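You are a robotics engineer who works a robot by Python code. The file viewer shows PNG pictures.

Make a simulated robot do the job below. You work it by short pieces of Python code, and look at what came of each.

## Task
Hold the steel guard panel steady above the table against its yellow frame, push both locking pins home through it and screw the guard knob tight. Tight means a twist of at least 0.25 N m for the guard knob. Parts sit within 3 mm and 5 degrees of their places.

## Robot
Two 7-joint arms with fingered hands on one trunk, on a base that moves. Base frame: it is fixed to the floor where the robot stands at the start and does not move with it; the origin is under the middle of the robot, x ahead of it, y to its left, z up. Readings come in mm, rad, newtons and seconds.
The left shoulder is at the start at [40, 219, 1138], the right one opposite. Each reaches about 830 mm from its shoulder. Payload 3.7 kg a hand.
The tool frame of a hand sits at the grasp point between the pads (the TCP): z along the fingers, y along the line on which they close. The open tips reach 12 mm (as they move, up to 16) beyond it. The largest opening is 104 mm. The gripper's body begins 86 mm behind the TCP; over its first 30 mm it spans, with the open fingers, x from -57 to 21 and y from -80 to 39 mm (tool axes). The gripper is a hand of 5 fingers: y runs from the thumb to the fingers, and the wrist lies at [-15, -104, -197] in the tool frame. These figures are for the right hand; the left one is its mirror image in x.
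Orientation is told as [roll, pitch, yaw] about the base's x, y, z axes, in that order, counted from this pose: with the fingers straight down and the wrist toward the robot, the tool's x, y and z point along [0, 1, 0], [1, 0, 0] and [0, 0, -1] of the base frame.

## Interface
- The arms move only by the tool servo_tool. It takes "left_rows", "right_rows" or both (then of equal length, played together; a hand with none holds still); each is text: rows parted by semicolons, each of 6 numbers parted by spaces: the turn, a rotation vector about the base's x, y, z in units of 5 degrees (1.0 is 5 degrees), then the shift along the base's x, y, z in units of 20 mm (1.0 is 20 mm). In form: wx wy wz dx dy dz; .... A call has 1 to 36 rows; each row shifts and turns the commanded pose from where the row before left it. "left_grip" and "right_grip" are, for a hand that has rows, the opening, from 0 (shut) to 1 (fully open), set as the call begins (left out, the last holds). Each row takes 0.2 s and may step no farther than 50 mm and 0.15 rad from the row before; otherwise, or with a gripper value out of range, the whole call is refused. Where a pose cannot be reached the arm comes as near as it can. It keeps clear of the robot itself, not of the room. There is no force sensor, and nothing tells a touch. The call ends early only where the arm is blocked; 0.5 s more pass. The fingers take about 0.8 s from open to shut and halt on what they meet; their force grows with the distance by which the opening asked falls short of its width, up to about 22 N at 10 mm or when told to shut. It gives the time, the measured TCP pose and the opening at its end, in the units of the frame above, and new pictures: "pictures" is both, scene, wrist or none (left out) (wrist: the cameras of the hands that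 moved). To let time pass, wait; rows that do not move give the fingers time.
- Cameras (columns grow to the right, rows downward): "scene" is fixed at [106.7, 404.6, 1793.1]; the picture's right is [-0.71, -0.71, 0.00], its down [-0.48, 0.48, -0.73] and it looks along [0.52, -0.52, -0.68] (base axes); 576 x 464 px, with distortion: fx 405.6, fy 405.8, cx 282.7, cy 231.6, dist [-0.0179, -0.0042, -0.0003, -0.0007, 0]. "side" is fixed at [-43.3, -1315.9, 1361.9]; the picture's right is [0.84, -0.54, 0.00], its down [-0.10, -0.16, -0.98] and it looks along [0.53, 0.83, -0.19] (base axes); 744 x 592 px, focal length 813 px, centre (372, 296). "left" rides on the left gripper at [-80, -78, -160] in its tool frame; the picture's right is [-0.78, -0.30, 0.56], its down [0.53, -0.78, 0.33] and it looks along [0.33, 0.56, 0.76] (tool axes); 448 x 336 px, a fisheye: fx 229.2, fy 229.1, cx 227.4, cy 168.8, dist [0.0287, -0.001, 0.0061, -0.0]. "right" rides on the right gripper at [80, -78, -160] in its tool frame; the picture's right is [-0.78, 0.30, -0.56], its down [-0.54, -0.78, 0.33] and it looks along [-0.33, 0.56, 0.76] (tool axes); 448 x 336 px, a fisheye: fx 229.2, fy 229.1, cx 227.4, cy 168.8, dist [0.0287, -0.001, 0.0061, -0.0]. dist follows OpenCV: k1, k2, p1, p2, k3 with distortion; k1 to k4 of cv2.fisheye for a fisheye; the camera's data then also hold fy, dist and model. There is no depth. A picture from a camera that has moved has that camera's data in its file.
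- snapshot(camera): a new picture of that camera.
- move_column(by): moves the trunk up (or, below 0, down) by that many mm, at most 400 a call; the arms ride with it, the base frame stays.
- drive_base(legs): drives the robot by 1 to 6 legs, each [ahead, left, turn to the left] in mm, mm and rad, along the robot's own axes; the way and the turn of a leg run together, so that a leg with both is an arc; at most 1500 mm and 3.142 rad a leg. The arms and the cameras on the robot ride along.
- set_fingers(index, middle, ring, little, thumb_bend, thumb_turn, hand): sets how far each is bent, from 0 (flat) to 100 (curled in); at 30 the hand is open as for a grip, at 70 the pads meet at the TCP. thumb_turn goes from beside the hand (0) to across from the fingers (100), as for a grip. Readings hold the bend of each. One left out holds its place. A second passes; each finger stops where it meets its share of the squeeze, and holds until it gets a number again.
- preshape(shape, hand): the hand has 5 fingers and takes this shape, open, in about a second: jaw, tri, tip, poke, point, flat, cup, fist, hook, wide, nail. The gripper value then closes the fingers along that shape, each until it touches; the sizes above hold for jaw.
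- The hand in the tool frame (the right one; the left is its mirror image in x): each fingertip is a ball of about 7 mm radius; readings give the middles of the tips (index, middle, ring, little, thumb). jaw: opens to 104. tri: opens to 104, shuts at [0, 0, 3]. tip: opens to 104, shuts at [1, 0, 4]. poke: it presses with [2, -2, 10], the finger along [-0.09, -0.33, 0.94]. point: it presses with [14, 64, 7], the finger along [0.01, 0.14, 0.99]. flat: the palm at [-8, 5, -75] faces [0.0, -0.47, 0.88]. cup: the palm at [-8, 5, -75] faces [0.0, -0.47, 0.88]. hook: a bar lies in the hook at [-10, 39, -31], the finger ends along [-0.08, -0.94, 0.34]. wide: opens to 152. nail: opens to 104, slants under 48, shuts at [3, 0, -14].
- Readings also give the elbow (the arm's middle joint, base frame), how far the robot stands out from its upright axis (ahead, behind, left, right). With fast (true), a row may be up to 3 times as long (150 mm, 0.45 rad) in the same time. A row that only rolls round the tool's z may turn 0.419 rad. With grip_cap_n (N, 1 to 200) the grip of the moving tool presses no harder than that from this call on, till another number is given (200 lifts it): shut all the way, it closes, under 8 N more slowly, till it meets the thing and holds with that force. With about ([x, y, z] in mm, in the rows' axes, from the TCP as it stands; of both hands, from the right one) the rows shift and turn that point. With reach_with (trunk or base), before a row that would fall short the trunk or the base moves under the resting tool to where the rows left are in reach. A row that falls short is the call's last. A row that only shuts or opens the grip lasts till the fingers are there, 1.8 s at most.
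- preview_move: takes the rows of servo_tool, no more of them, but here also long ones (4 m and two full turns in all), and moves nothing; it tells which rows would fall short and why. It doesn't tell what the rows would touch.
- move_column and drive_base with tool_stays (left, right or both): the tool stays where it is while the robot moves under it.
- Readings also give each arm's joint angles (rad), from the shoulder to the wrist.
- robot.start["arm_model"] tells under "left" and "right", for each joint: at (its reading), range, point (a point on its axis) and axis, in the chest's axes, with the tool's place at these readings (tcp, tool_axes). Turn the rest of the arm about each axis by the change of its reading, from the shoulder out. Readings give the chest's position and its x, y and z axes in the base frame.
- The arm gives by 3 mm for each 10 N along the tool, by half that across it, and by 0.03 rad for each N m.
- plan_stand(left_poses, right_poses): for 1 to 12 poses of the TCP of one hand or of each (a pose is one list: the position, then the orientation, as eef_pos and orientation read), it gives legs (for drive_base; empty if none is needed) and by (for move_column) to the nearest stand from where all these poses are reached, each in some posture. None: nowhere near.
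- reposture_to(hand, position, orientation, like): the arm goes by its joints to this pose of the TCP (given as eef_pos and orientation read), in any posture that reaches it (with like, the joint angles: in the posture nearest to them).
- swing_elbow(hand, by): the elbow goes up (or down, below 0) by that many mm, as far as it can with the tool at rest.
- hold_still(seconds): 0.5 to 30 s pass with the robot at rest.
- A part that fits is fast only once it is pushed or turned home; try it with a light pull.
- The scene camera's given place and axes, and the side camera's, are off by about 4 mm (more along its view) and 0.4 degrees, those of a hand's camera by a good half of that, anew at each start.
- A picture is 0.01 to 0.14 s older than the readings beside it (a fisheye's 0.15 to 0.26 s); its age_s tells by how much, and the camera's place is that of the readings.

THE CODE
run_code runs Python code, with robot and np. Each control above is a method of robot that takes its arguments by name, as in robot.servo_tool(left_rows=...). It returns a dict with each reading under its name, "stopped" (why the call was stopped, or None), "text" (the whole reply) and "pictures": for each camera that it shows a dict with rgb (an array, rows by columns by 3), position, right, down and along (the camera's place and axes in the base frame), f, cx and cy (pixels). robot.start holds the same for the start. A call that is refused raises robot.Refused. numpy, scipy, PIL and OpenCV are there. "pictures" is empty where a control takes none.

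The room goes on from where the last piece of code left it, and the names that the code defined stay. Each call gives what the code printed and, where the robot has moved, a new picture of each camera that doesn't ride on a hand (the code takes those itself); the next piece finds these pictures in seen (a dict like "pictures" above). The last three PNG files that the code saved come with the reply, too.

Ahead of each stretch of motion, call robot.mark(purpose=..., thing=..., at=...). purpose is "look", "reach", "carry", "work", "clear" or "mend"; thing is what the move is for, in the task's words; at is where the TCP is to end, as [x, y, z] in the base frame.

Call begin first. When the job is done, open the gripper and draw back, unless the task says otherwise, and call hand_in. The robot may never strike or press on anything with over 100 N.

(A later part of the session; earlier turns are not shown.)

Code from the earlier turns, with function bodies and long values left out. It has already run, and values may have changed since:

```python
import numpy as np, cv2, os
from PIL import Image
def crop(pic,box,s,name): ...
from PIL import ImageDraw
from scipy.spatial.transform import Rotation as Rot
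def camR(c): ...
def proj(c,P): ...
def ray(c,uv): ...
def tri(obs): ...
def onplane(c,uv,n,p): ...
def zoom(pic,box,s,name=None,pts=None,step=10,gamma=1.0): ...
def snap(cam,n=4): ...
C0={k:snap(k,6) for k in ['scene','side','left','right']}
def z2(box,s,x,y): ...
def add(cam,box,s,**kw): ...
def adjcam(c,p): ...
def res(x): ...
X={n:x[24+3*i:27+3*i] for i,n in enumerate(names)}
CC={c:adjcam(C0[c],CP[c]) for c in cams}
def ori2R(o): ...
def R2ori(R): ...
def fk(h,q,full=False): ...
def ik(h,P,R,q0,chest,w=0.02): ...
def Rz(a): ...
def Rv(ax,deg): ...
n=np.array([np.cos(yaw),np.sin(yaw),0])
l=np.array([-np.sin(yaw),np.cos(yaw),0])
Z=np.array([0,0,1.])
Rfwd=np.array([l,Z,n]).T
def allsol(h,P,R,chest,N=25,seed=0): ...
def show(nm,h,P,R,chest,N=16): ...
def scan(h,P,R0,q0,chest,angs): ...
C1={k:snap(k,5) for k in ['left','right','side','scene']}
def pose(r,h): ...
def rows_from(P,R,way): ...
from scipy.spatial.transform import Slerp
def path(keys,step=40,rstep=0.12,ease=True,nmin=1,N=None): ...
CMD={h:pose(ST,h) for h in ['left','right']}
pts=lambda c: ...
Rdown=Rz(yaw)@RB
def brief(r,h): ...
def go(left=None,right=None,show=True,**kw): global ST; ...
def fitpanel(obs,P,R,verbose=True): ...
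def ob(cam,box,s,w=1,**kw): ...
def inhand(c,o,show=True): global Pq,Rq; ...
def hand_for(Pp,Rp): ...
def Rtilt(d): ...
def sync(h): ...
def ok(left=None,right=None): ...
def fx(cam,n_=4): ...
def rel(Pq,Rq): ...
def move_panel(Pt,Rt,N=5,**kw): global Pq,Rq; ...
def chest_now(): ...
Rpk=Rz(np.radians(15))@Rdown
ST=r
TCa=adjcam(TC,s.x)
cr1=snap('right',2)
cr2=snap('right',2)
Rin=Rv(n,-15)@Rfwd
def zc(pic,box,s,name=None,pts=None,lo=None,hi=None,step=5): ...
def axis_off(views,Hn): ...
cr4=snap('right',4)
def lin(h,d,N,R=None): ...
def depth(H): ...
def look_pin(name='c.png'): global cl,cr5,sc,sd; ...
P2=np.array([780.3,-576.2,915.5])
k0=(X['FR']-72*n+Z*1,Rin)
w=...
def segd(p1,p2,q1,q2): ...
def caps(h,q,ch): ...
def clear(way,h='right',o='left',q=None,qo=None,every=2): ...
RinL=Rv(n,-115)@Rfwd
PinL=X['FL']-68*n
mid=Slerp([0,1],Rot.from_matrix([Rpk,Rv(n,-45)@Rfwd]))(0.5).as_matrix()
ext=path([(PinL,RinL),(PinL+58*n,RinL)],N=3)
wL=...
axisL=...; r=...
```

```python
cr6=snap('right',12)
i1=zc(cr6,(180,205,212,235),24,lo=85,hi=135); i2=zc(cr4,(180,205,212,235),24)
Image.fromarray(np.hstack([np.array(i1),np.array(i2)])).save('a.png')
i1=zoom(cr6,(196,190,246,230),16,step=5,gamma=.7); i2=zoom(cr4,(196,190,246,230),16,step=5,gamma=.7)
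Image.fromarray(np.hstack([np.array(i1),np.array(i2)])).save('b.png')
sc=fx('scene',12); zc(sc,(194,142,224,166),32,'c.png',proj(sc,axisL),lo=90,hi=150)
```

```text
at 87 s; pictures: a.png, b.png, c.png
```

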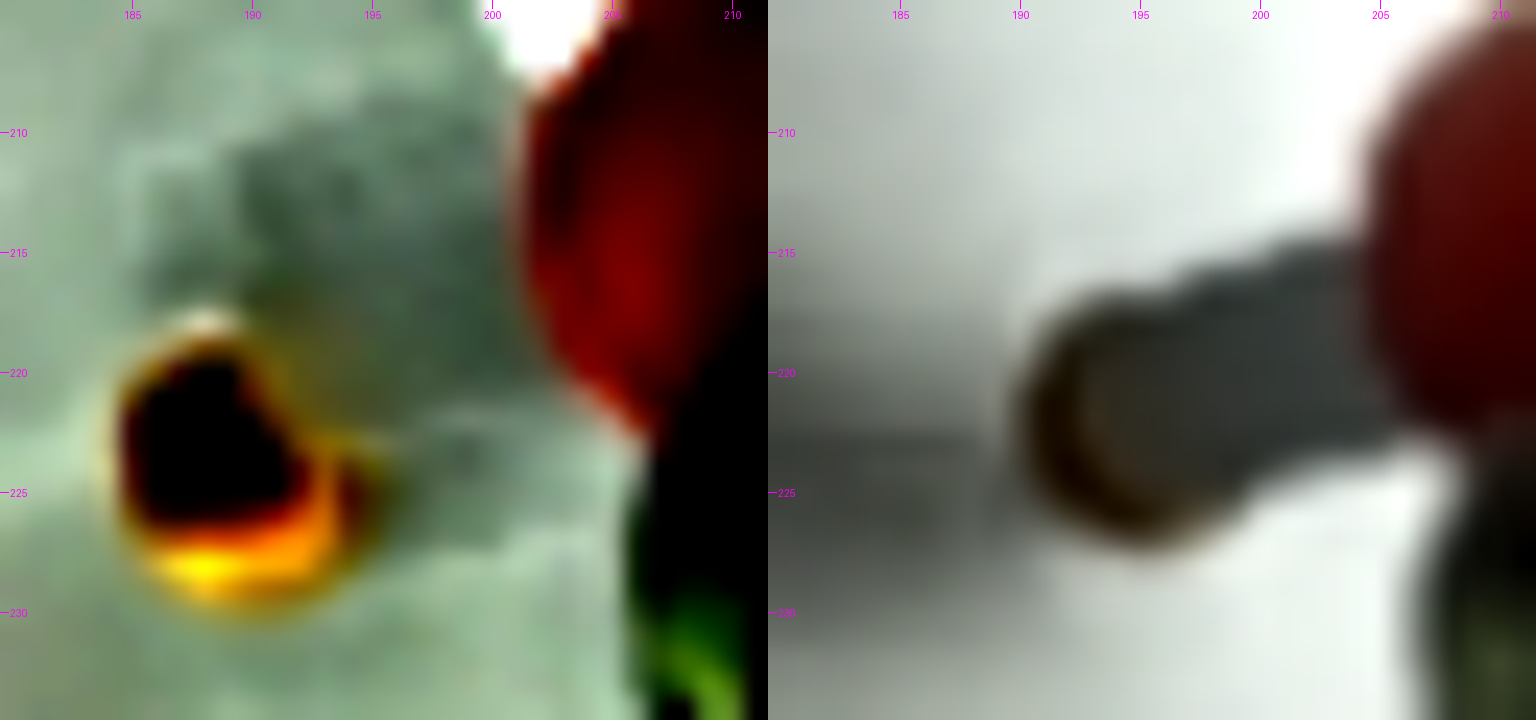

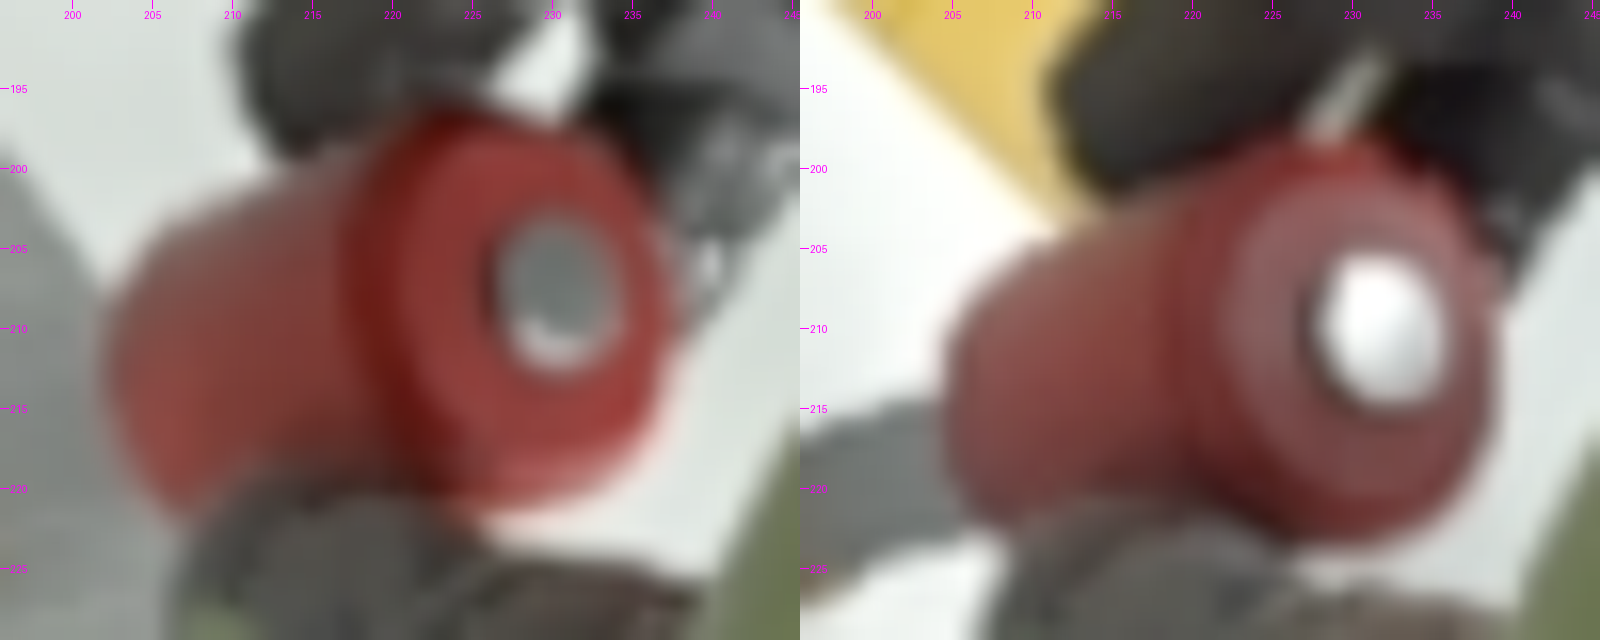

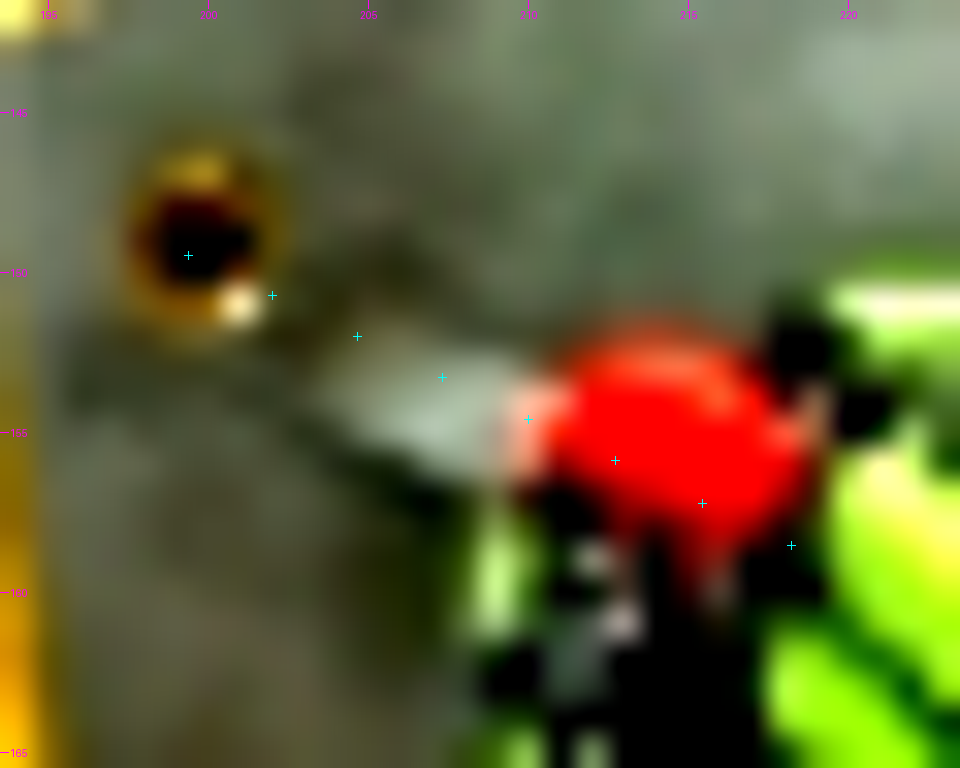

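```python
dL=depth(X['FL'])
H1=onplane(TCa,(194.3,221.6),Z,(0,0,56.7)); t1=onplane(TCa,(196.5,221.1),Z,(0,0,51.7)); t2=onplane(TCa,(193.7,218.9),Z,(0,0,52.2))
H2=onplane(TCa,(188.5,222.9),Z,(0,0,dL)); print(dL,H1,t1,t2,H2)
tip=t2+(H1-t1)*np.array([1,1,0]); d=(H2-tip)*np.array([1,1,0]); print('move tip in tool',d)
P_,R_=CMD['right']; print('l,z',Rfwd.T@R_@d)
R2=R_@Rv([0,1,0],-1.5)
tipW=P_+R_@tip+R_@d+(dL-tip[2]-5.5)*n
P2_=tipW-R2@tip
robot.mark(purpose='work',thing='second locking pin',at=list((X['FL']-19*n).round(0)))
r=go(right=path([CMD['right'],(P2_,R2)],N=4,ease=False)); print(depth(X['FL']))
cr6=snap('right',1); cr6=snap('right',10); sc=fx('scene',10)
i1=zc(cr6,(180,205,212,235),24,lo=75,hi=135); i2=zc(cr4,(180,205,212,235),24)
Image.fromarray(np.hstack([np.array(i1),np.array(i2)])).save('a.png')
zc(sc,(194,142,224,166),32,'c.png',proj(sc,axisL),lo=80,hi=150)
```

```text
68.8 [-1.06376312  0.44782453 56.7       ] [-1.21410946  0.3127517  51.7       ] [ 2.35067962  1.10540024 52.2       ] [ 0.06556042  0.15785022 68.8       ]
move tip in tool [-2.43546554 -1.08262286  0.        ]
l,z [0.04808269 2.66481758 0.        ]
right t 88.1 stop None pos [861.6, -112.0, 1231.2] ori [-1.6, 0.435, 1.683] open 12.3 tri
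   bend [65.0, 67.0, 100.0, 100.0, 64.0, 100.0] tips [[9.8, 12.8, 2.8], [-8.9, 10.9, 3.8], [-24.5, -3.5, -65.0], [-37.2, -4.5, -71.7], [1.4, -15.1, 2.8]]
   q [1.703, 0.227, -1.299, 1.691, 0.641, -1.028, -0.867] elbow [665.0, -502.7, 1203.7] chest [291.4, -275.0, 1155.8]
   err [-0.6 -0.2  0.5] [ 0.09 -0.15 -0.06]
57.5
at 88 s; pictures: scene, side, a.png, c.png
```

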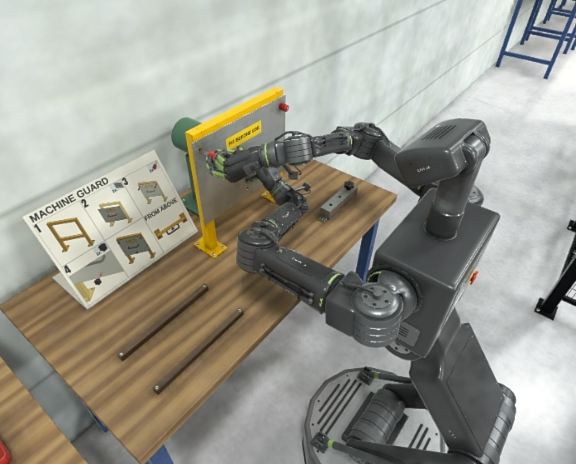

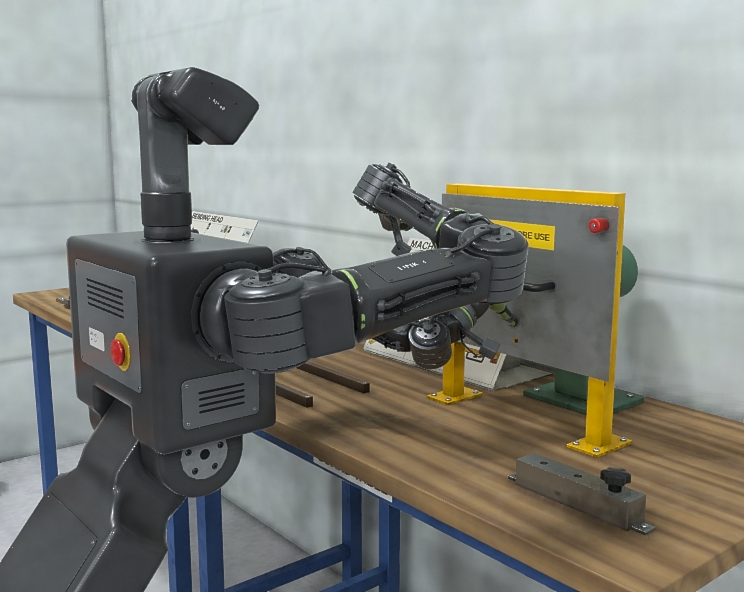

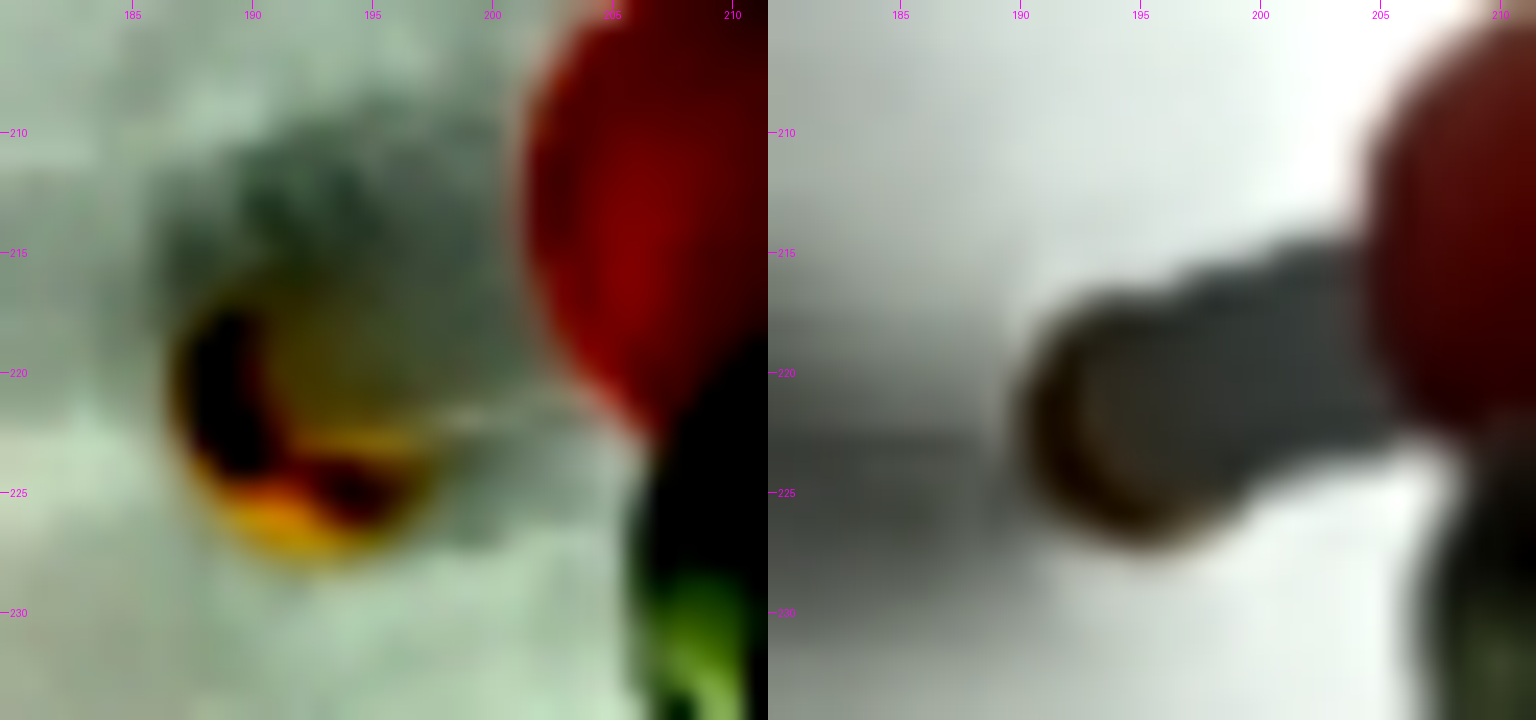

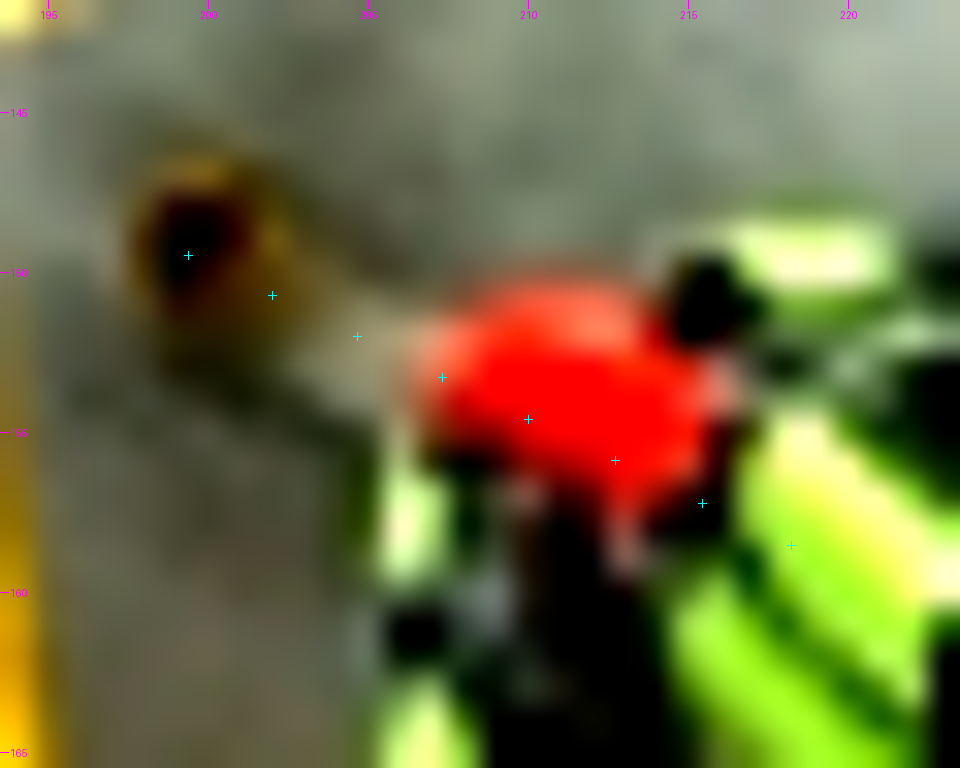

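```python
P_,R_=CMD['right']; d=R_@np.array([-0.1,-1.15,0])
r=go(right=[(P_+d+1*n,R_)]+[(P_+d+k*n,R_) for k in (3,6,9,12,15)]); print(depth(X['FL']))
def look2():
    global cr7,sc
    cr7=snap('right',1); cr7=snap('right',3); sc=fx('scene',4)
    i1=zoom(cr7,(180,190,250,240),12,step=5,gamma=.8); i2=zoom(sc,(190,138,220,168),20,step=5,gamma=.8)
    Image.fromarray(np.hstack([np.array(i1),np.array(i2)])).save('c.png')
look2()
```

```text
right t 89.8 stop None pos [876.2, -110.4, 1232.6] ori [-1.596, 0.435, 1.686] open 12.8 tri
   bend [65.0, 67.0, 100.0, 100.0, 64.0, 100.0] tips [[8.0, 14.2, 2.9], [-8.9, 10.9, 3.8], [-24.5, -3.5, -65.0], [-37.2, -4.5, -71.7], [1.4, -15.1, 2.8]]
   q [1.702, 0.222, -1.3, 1.637, 0.66, -0.986, -0.904] elbow [665.0, -502.0, 1201.8] chest [291.1, -274.6, 1155.8]
   err [-1.   0.7  1.3] [0.07 0.06 0.02]
42.8
at 90 s; pictures: scene, side, c.png
```

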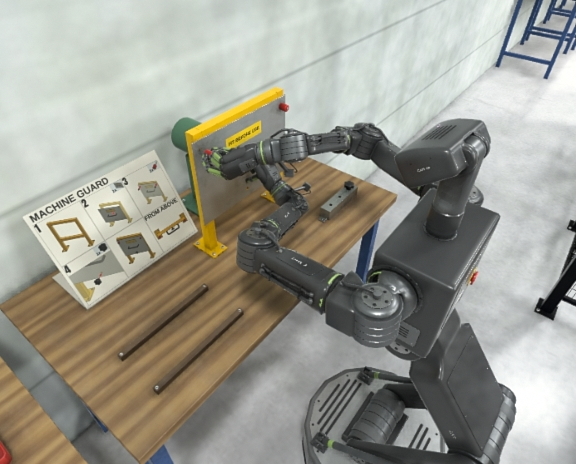

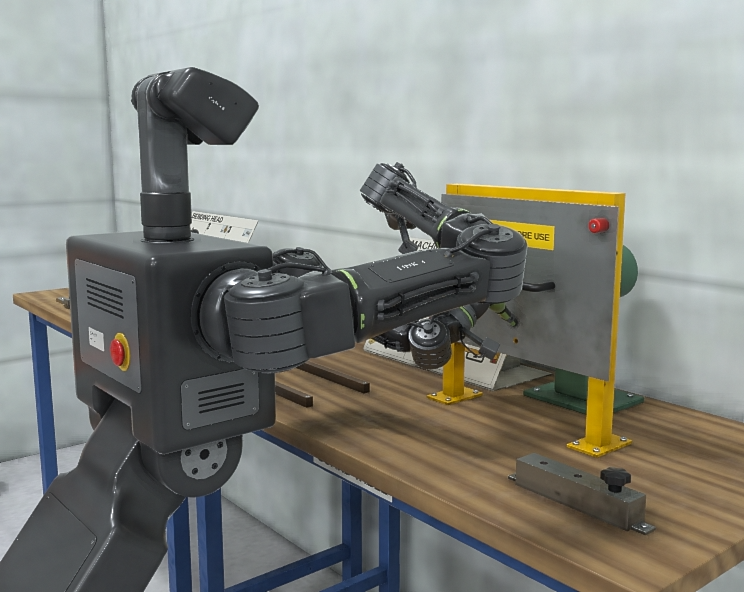

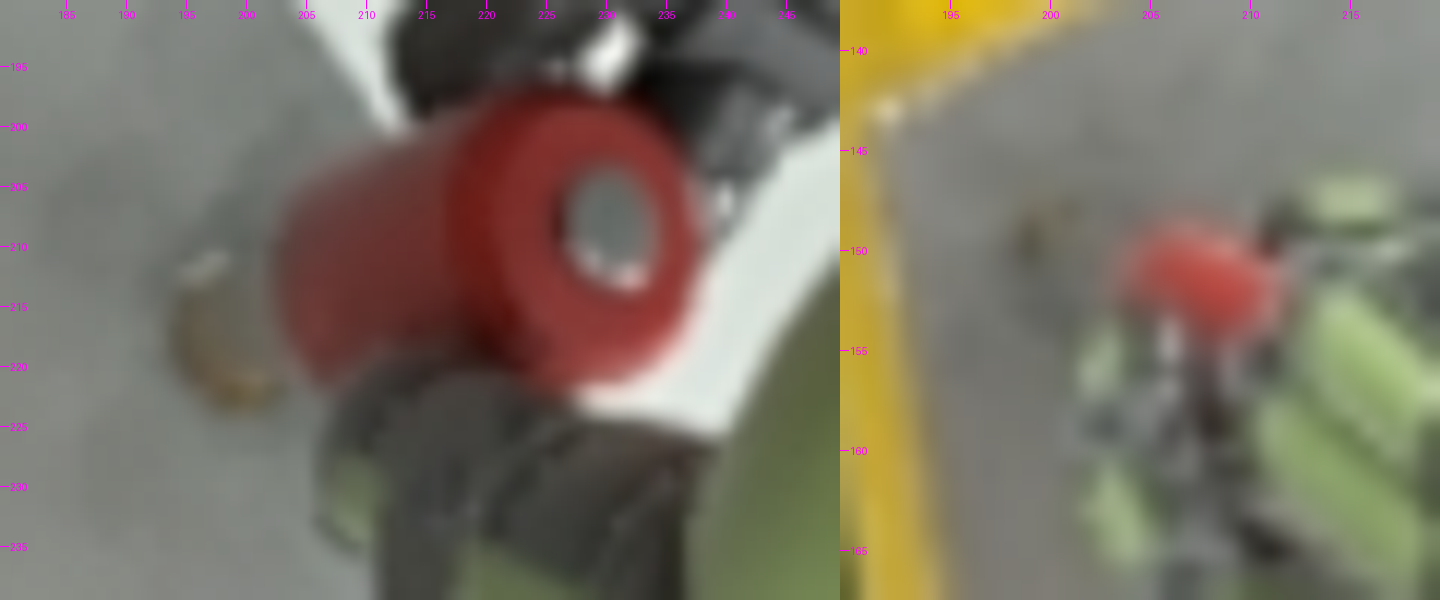

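```python
P_,R_=CMD['right']
r=go(right=[(P_+k*n,R_) for k in (4,9,14,19,23,26,28.5,30.5,32)]); print(depth(X['FL'])); look2()
```

```text
right t 91.8 stop None pos [900.5, -106.2, 1234.3] ori [-1.598, 0.435, 1.694] open 12.9 tri
   bend [65.0, 67.0, 100.0, 100.0, 63.0, 100.0] tips [[7.6, 14.0, 3.5], [-8.1, 10.9, 3.4], [-24.5, -3.5, -65.0], [-37.2, -4.5, -71.7], [1.4, -14.8, 2.2]]
   q [1.698, 0.197, -1.306, 1.518, 0.696, -0.902, -0.976] elbow [665.4, -495.8, 1202.5] chest [288.3, -274.9, 1154.4]
   err [-8.5  1.2  3. ] [ 0.08 -0.04  0.52]
18.2
at 92 s; pictures: scene, side, c.png
```

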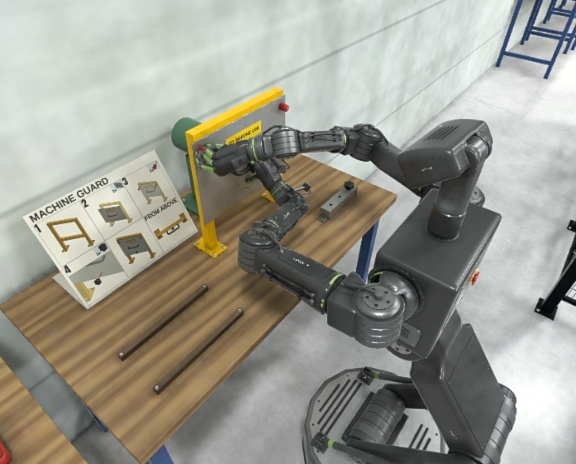

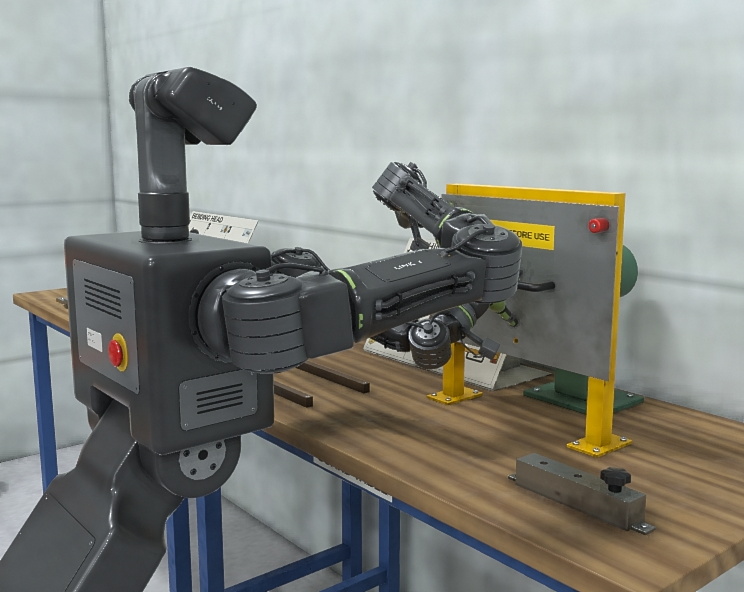

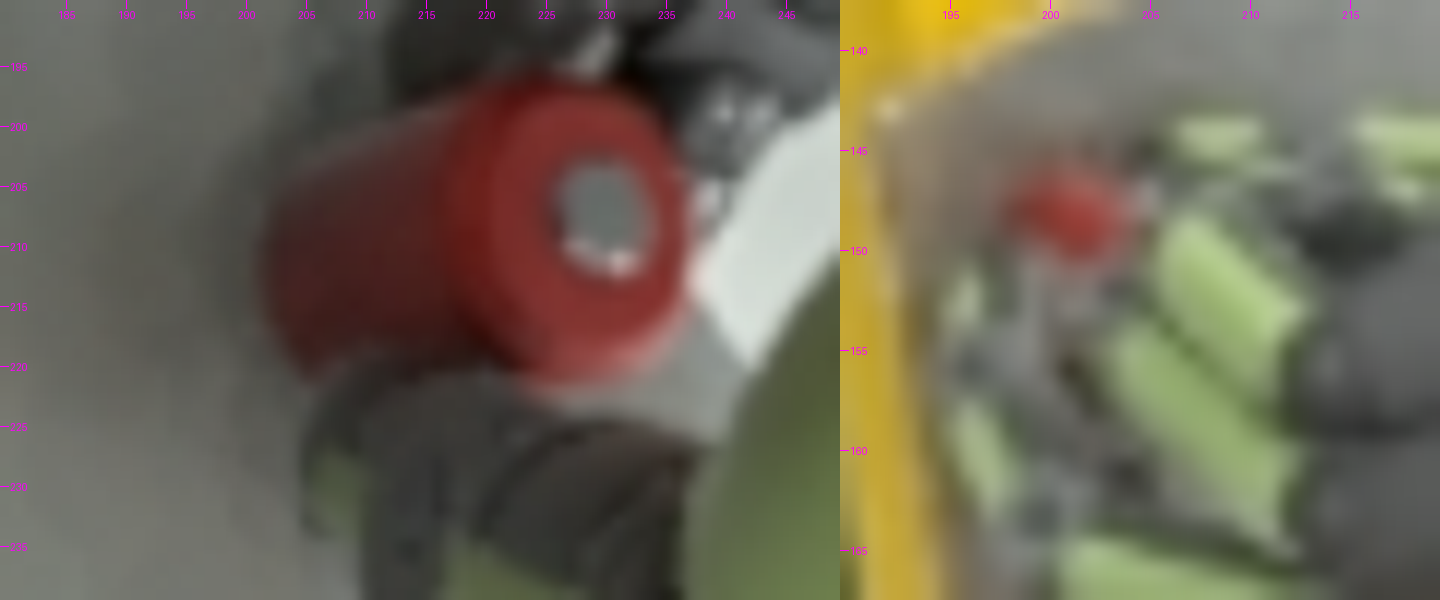

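```python
r=go(right=lin('right',2.2*n,2)); print(depth(X['FL'])); look2()
```

```text
right t 92.4 stop None pos [900.8, -106.0, 1234.4] ori [-1.598, 0.435, 1.695] open 13.0 tri
   bend [65.0, 68.0, 100.0, 100.0, 63.0, 100.0] tips [[7.6, 14.0, 3.5], [-8.1, 10.9, 3.4], [-24.5, -3.5, -65.0], [-37.2, -4.5, -71.7], [1.4, -14.8, 2.2]]
   q [1.698, 0.195, -1.307, 1.511, 0.7, -0.897, -0.981] elbow [662.3, -492.5, 1199.8] chest [287.7, -275.4, 1153.8]
   err [-10.3   1.2   3.1] [ 0.08 -0.04  0.58]
17.9
at 92 s; pictures: scene, side, c.png
```

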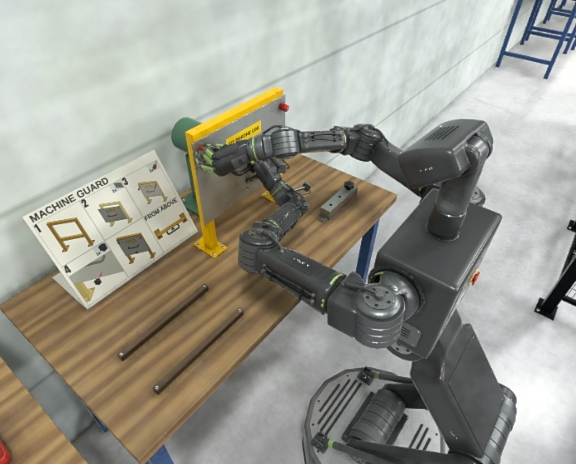

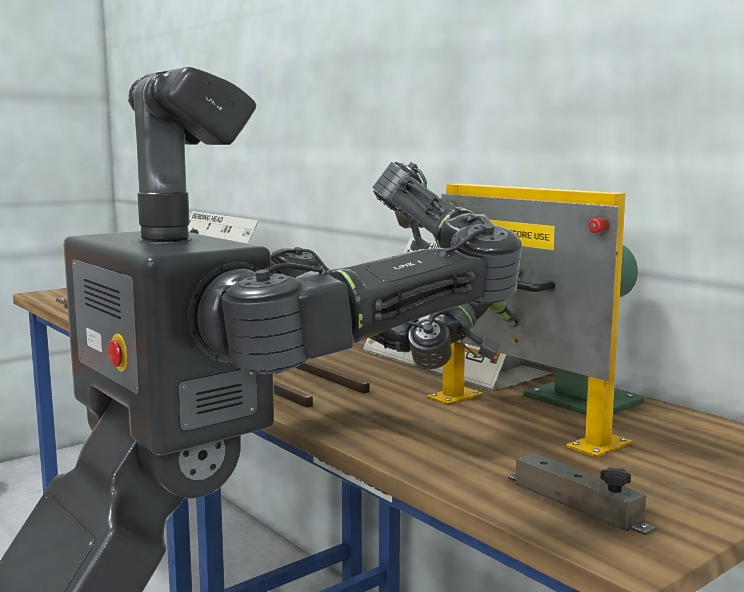

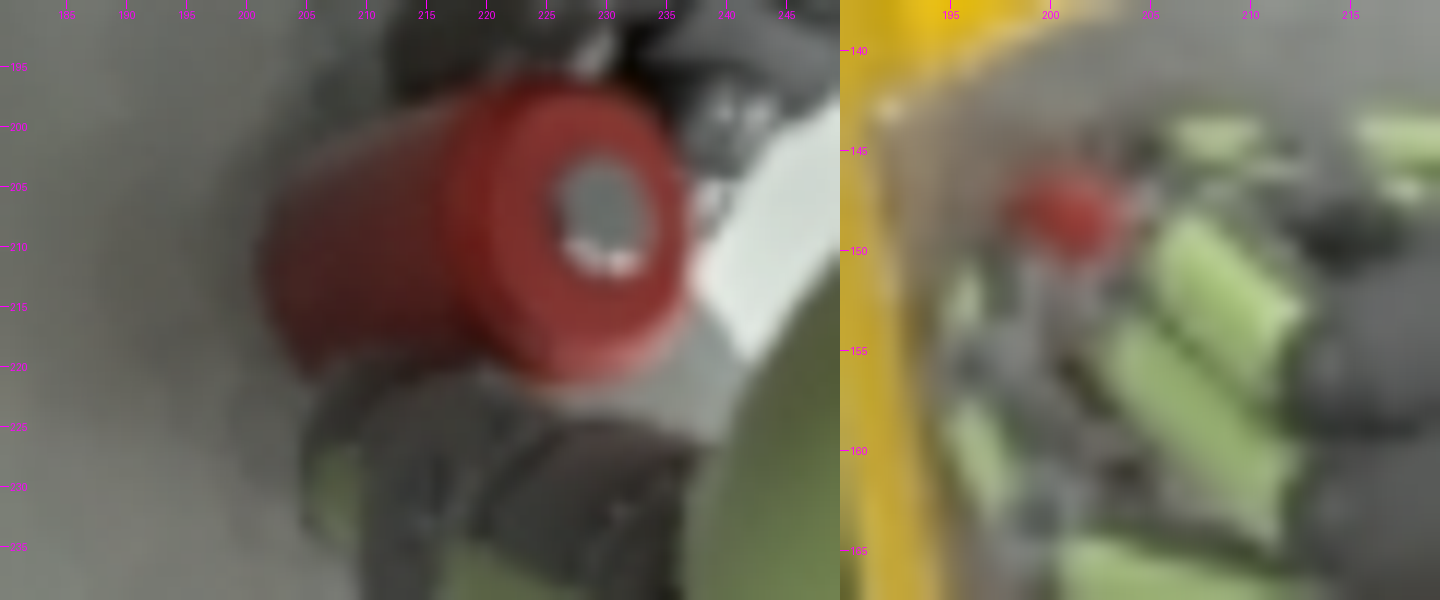

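```python
def ortho(c,ctr,ex,ey,half,s,gamma=.55):
    g=np.arange(-half,half,1/s); A,B=np.meshgrid(g,g)
    Pw=ctr+A.reshape(-1,1)*ex+B.reshape(-1,1)*ey; uv=proj(c,Pw).astype(np.float32)
    im=cv2.remap(c['rgb'],uv[:,0].reshape(A.shape),uv[:,1].reshape(A.shape),cv2.INTER_CUBIC)
    im=Image.fromarray((255*(im/255.)**gamma).astype(np.uint8)); d=ImageDraw.Draw(im); m=half*s
    d.line([m-6,m,m+6,m],fill=(0,255,255)); d.line([m,m-6,m,m+6],fill=(0,255,255)); d.ellipse([m-20*s,m-20*s,m+20*s,m+20*s],outline=(255,0,255))
    return np.array(im)
Kt=np.array([786.4,-634.8,924.])
Image.fromarray(np.hstack([ortho(c_,Kt,-l,-n,32,8) for c_ in (cr1,cr2,C1['right'])])).save('a.png')
zoom(C0['side'],(595,460,637,497),22,'b.png',step=5,gamma=.55,pts=proj(CC['side'],[Kt-Z*k for k in (0,6,12,26)]))
```

```text
at 92 s; pictures: a.png, b.png
```

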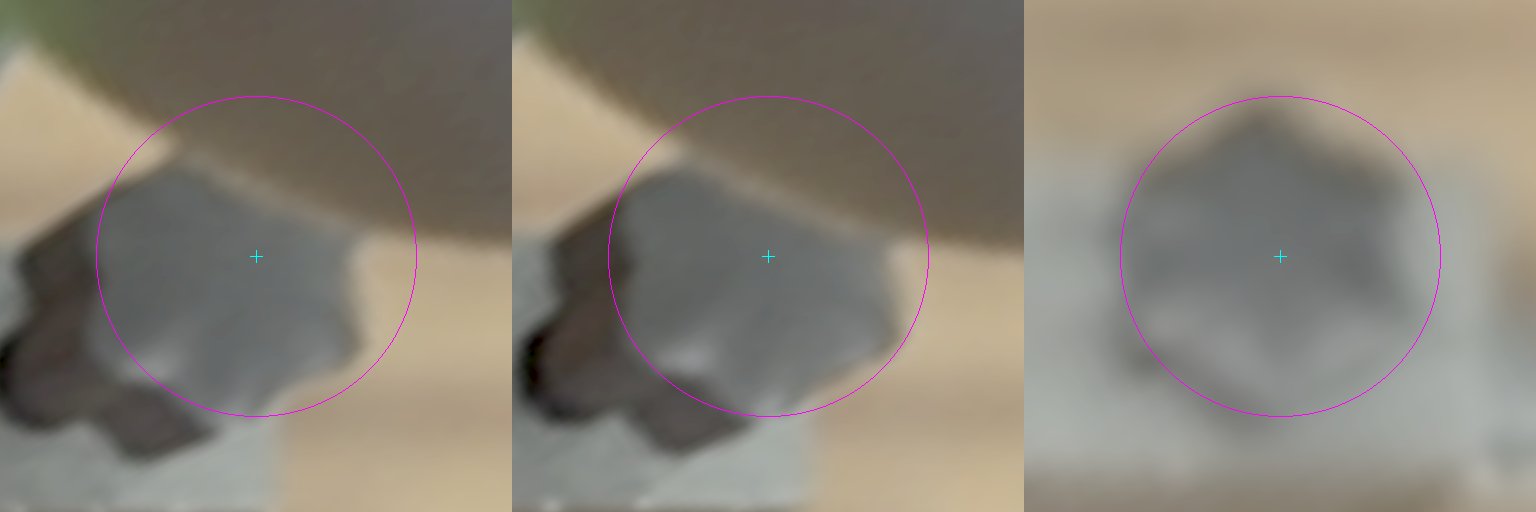

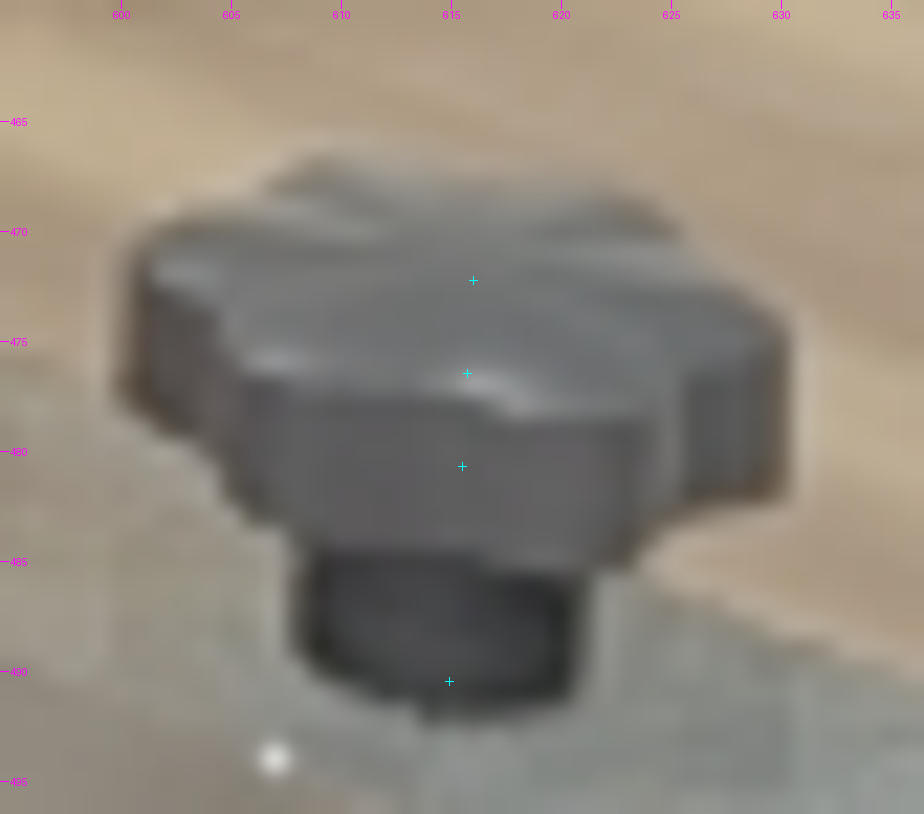

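```python
robot.mark(purpose='clear',thing='second locking pin',at=list((X['FL']-70*n).round(0)))
r=go(right=lin('right',-11.5*n,3)); print(depth(X['FL']))
r=go(right=[CMD['right']],right_grip=0.4,show=False)
Kc=np.array([787.5,-635.0,922.8]); Rk=Rz(np.radians(32))@Rdown
k0=(CMD['right'][0]-52*n+Z*3,CMD['right'][1])
midk=Slerp([0,1],Rot.from_matrix([Rk,Rv(n,-45)@Rfwd]))(0.5).as_matrix()
w0=path([CMD['right'],k0],N=3,ease=False)
w1=path([k0,(np.array([848,-235,1264.]),Rv(n,-98)@Rfwd),(np.array([848,-390,1264.]),Rv(n,-60)@Rfwd),(np.array([822,-545,1140.]),midk),(Kc+np.array([2,4,85]),Rk),(Kc+Z*28,Rk)],step=37,rstep=0.125); print(len(w1))
robot.mark(purpose='reach',thing='guard knob',at=list(Kc.round(0)))
if ok(right=w0+w1):
    r=go(right=w0+w1,right_grip=0.6); brief(r,'left')
    cr=snap('right',1); cr=snap('right',4); sd=fx('side'); sc=fx('scene')
    zoom(cr,(165,150,285,280),7,'a.png',step=5,gamma=.6,pts=proj(TCa,[(0,1.2,z) for z in (26,36,53)]+ST['right_fingertips']))
    i1=zoom(sd,(425,190,475,240),12,step=5,gamma=.8,pts=proj(sd,[X['FL']-d*n for d in (1.5,27.5,29)]));i2=zoom(sd,(580,200,630,250),12,step=5,gamma=.8,pts=proj(sd,[X['FR']-d*n for d in (1.5,27.5,29)])); i3=zoom(sc,(190,138,220,168),20,step=5,gamma=.8,pts=proj(sc,[X['FL']-d*n for d in (1.5,27.5,29)]))
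    Image.fromarray(np.hstack([np.array(i1),np.array(i2),np.array(i3)])).save('c.png')
```

```text
right t 93.5 stop None pos [899.7, -107.4, 1234.6] ori [-1.599, 0.434, 1.689] open 12.4 tri
   bend [64.0, 66.0, 100.0, 100.0, 63.0, 100.0] tips [[8.4, 15.4, 4.4], [-8.1, 10.9, 3.4], [-24.5, -3.5, -65.0], [-37.2, -4.5, -71.7], [1.4, -14.8, 2.2]]
   q [1.698, 0.204, -1.302, 1.541, 0.686, -0.918, -0.963] elbow [666.1, -499.0, 1202.5] chest [291.8, -274.6, 1154.4]
   err [-0.   1.1  3.3] [ 0.14 -0.09  0.26]
19.1
26
right t 101.8 stop None pos [787.7, -635.2, 952.9] ori [0.004, 0.003, 0.67] open 60.8 tri
   bend [46.0, 46.0, 95.0, 96.0, 48.0, 100.0] tips [[7.5, 37.9, 4.0], [-8.8, 37.6, 3.4], [-25.1, -7.0, -56.1], [-36.7, -7.3, -62.2], [-1.0, -38.8, 2.8]]
   q [0.747, 1.447, -0.682, 1.742, 1.703, -1.044, -0.356] elbow [432.7, -795.6, 1130.6] chest [290.4, -277.6, 1157.1]
   err [ 0.2 -0.2  2.1] [ 0.07  0.28 -0.17]
left t 101.8 stop None pos [944.4, -282.5, 1117.4] ori [0.741, -1.43, -0.597] open 59.3 fingers
   bend [96.0, 96.0, 92.0, 33.0, 9.0, 100.0] tips [[-5.0, -15.7, -50.9], [9.4, -16.9, -51.3], [21.6, -23.8, -46.9], [44.4, 55.6, -18.1], [2.4, -74.8, -5.4]]
   q [1.48, 0.017, -1.85, 1.33, -0.621, -1.501, 1.854] elbow [615.1, -29.1, 1124.7] chest [290.4, -277.6, 1157.1]
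   err [-1.3 -1.7  0. ] [ 0.03  0.41 -0.26]
at 102 s; pictures: scene, side, a.png, c.png
```

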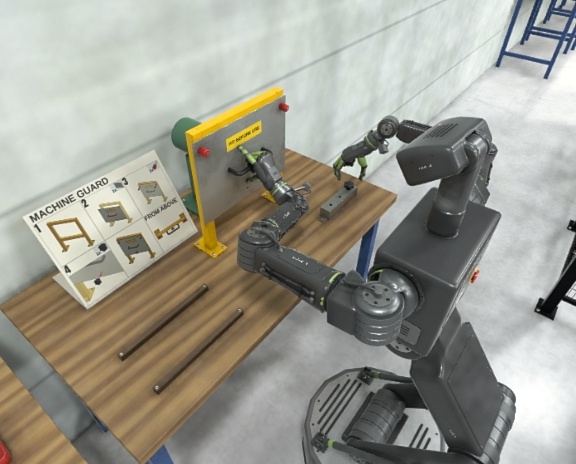

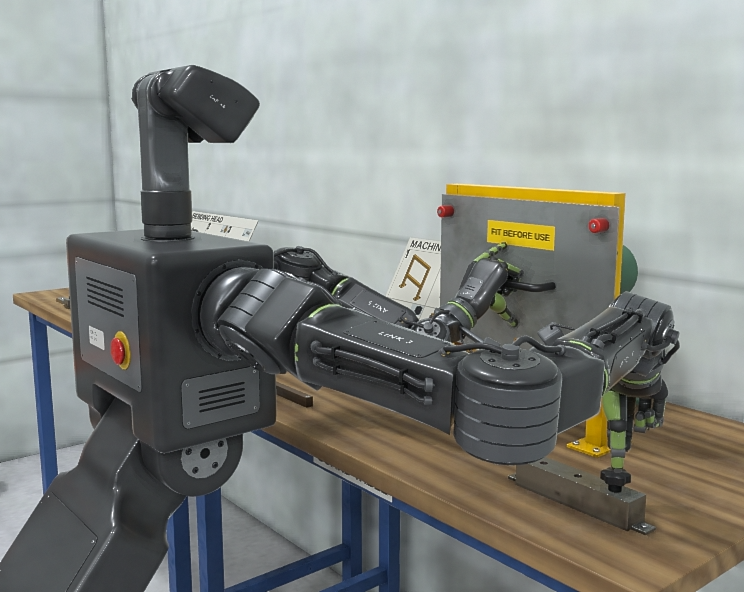

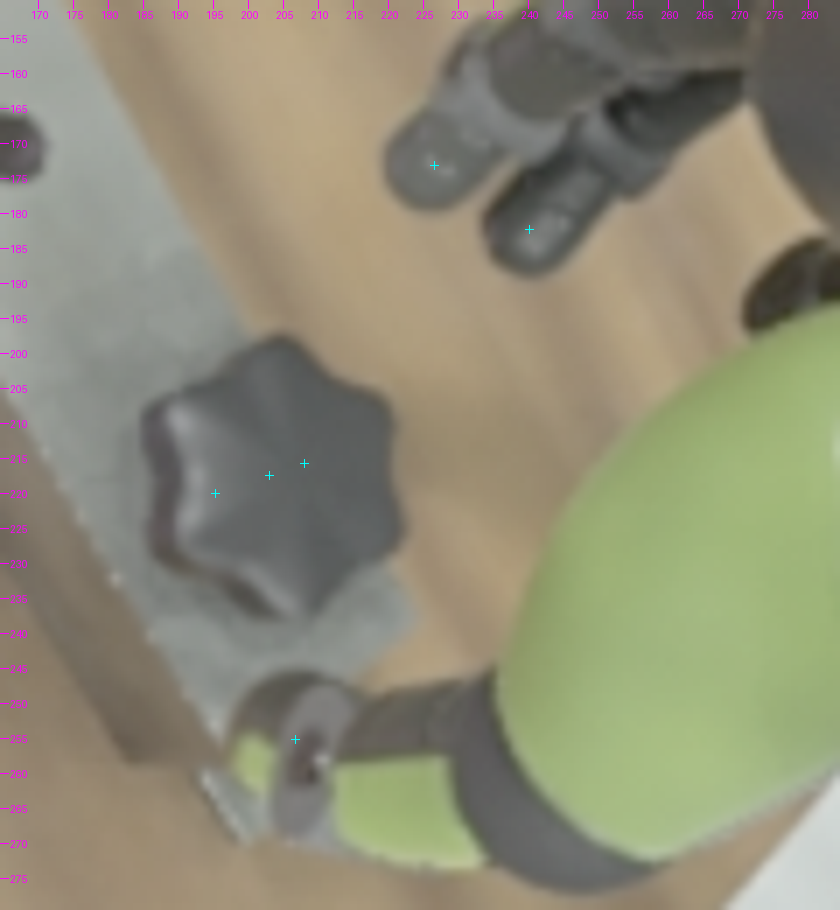

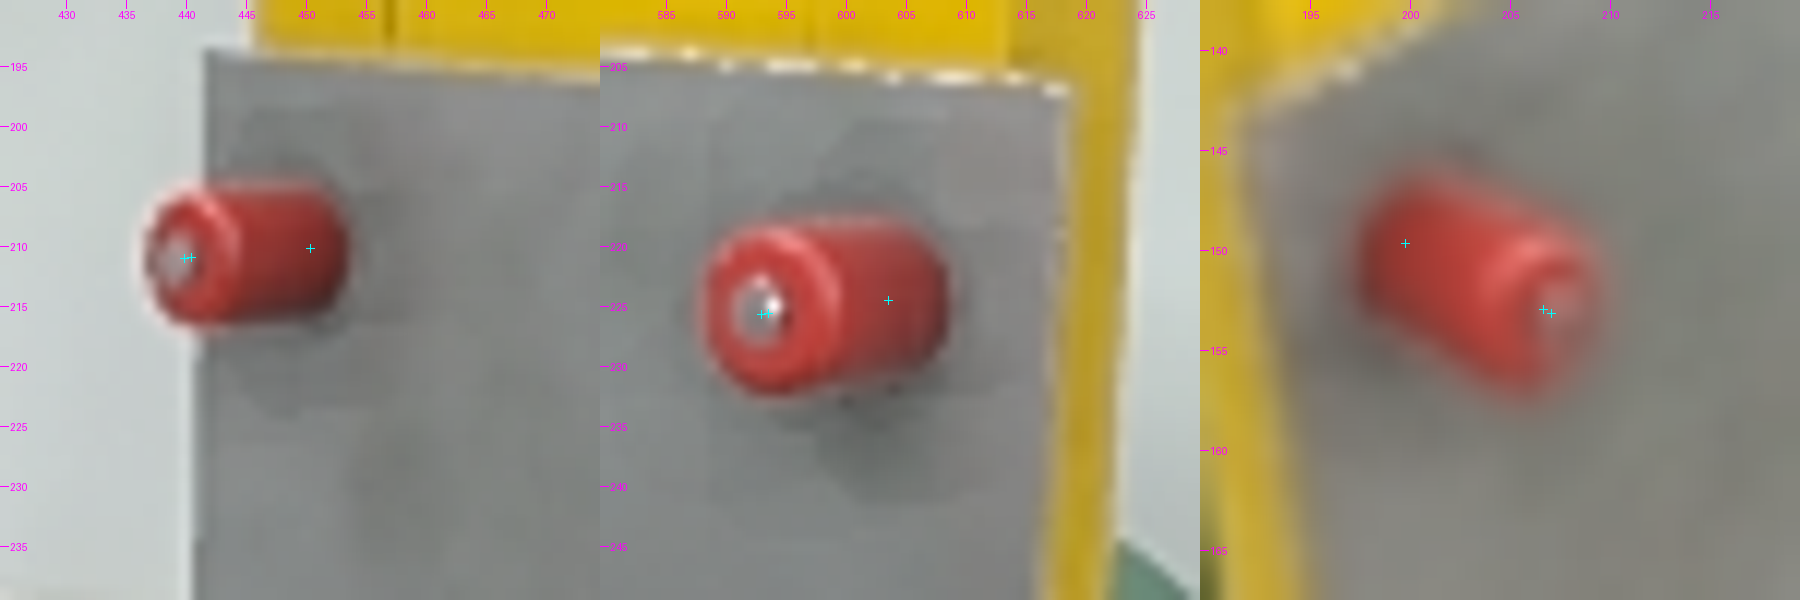

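```python
zt=pose(ST,'right')[0][2]-924.5
lob=np.array([onplane(TCa,uv,Z,(0,0,zt)) for uv in [(204.2,198),(220,207.3),(221.8,226.3),(207.3,237),(190.2,227.8),(188.8,208.8)]])
kc=lob.mean(0); print(kc,np.linalg.norm(lob-kc,axis=1).round(1),np.degrees(np.arctan2((lob-kc)[:,1],(lob-kc)[:,0])).round(0))
robot.mark(purpose='clear',thing='steel guard panel handle',at=[800,-150,1150])
r=robot.set_fingers(index=79,middle=79,ring=79,hand='left'); ST=r; brief(r,'left')
P_,R_=CMD['right']; d=R_@np.array([kc[0]-0,kc[1]-0.5,0])
robot.mark(purpose='reach',thing='guard knob',at=list(Kc.round(0)))
r=go(right=path([CMD['right'],(P_+d-Z*12,R_),(P_+d-Z*29,R_)],N=5)); brief(r,'left')
cr=snap('right',1); cr=snap('right',3)
zoom(cr,(175,150,295,280),7,'a.png',step=5,gamma=.6,pts=proj(TCa,[(0,.5,z) for z in (-1.5,8.5,25)]+ST['right_fingertips']))
```

```text
[ 0.51197663 -0.4758043  28.4       ] [18.9 19.8 19.1 18.5 19.4 18.7] [  62.  121.  180. -117.  -57.   -3.]
left t 103.1 stop None pos [942.5, -282.6, 1126.1] ori [0.768, -1.436, -0.622] open 46.7 fingers
   bend [90.0, 86.0, 84.0, 36.0, 7.0, 100.0] tips [[-3.3, -21.1, -36.5], [9.1, -15.4, -28.8], [23.7, -19.0, -26.0], [42.8, 52.1, -16.0], [2.4, -74.8, -5.4]]
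   q [1.489, 0.017, -1.841, 1.332, -0.616, -1.497, 1.847] elbow [618.4, -30.3, 1128.0] chest [288.0, -276.9, 1157.9]
   err [-3.2 -1.8  8.7] [ 0.    0.   -0.16]
right t 105.2 stop None pos [786.6, -635.4, 923.1] ori [0.004, 0.001, 0.67] open 60.8 tri
   bend [46.0, 46.0, 95.0, 96.0, 48.0, 100.0] tips [[7.5, 37.9, 4.0], [-8.8, 37.6, 3.4], [-25.1, -7.0, -56.1], [-36.7, -7.3, -62.2], [-1.0, -38.8, 2.8]]
   q [0.691, 1.435, -0.71, 1.726, 1.693, -0.965, -0.386] elbow [432.6, -792.5, 1124.6] chest [287.2, -277.7, 1157.8]
   err [ 0.2 -0.2  1.3] [ 0.14  0.19 -0.17]
left t 105.2 stop None pos [942.1, -284.2, 1124.1] ori [0.763, -1.442, -0.618] open 44.8 fingers
   bend [79.0, 79.0, 79.0, 36.0, 9.0, 99.0] tips [[-4.5, -14.1, -11.5], [11.0, -12.9, -11.5], [23.8, -16.3, -15.5], [41.7, 52.5, -16.9], [1.9, -71.9, -3.8]]
   q [1.484, 0.016, -1.843, 1.326, -0.623, -1.501, 1.852] elbow [617.1, -30.7, 1125.7] chest [287.2, -277.7, 1157.8]
   err [-3.6 -3.4  6.7] [-0.23 -0.25 -0.22]
at 105 s; pictures: scene, side, a.png
```

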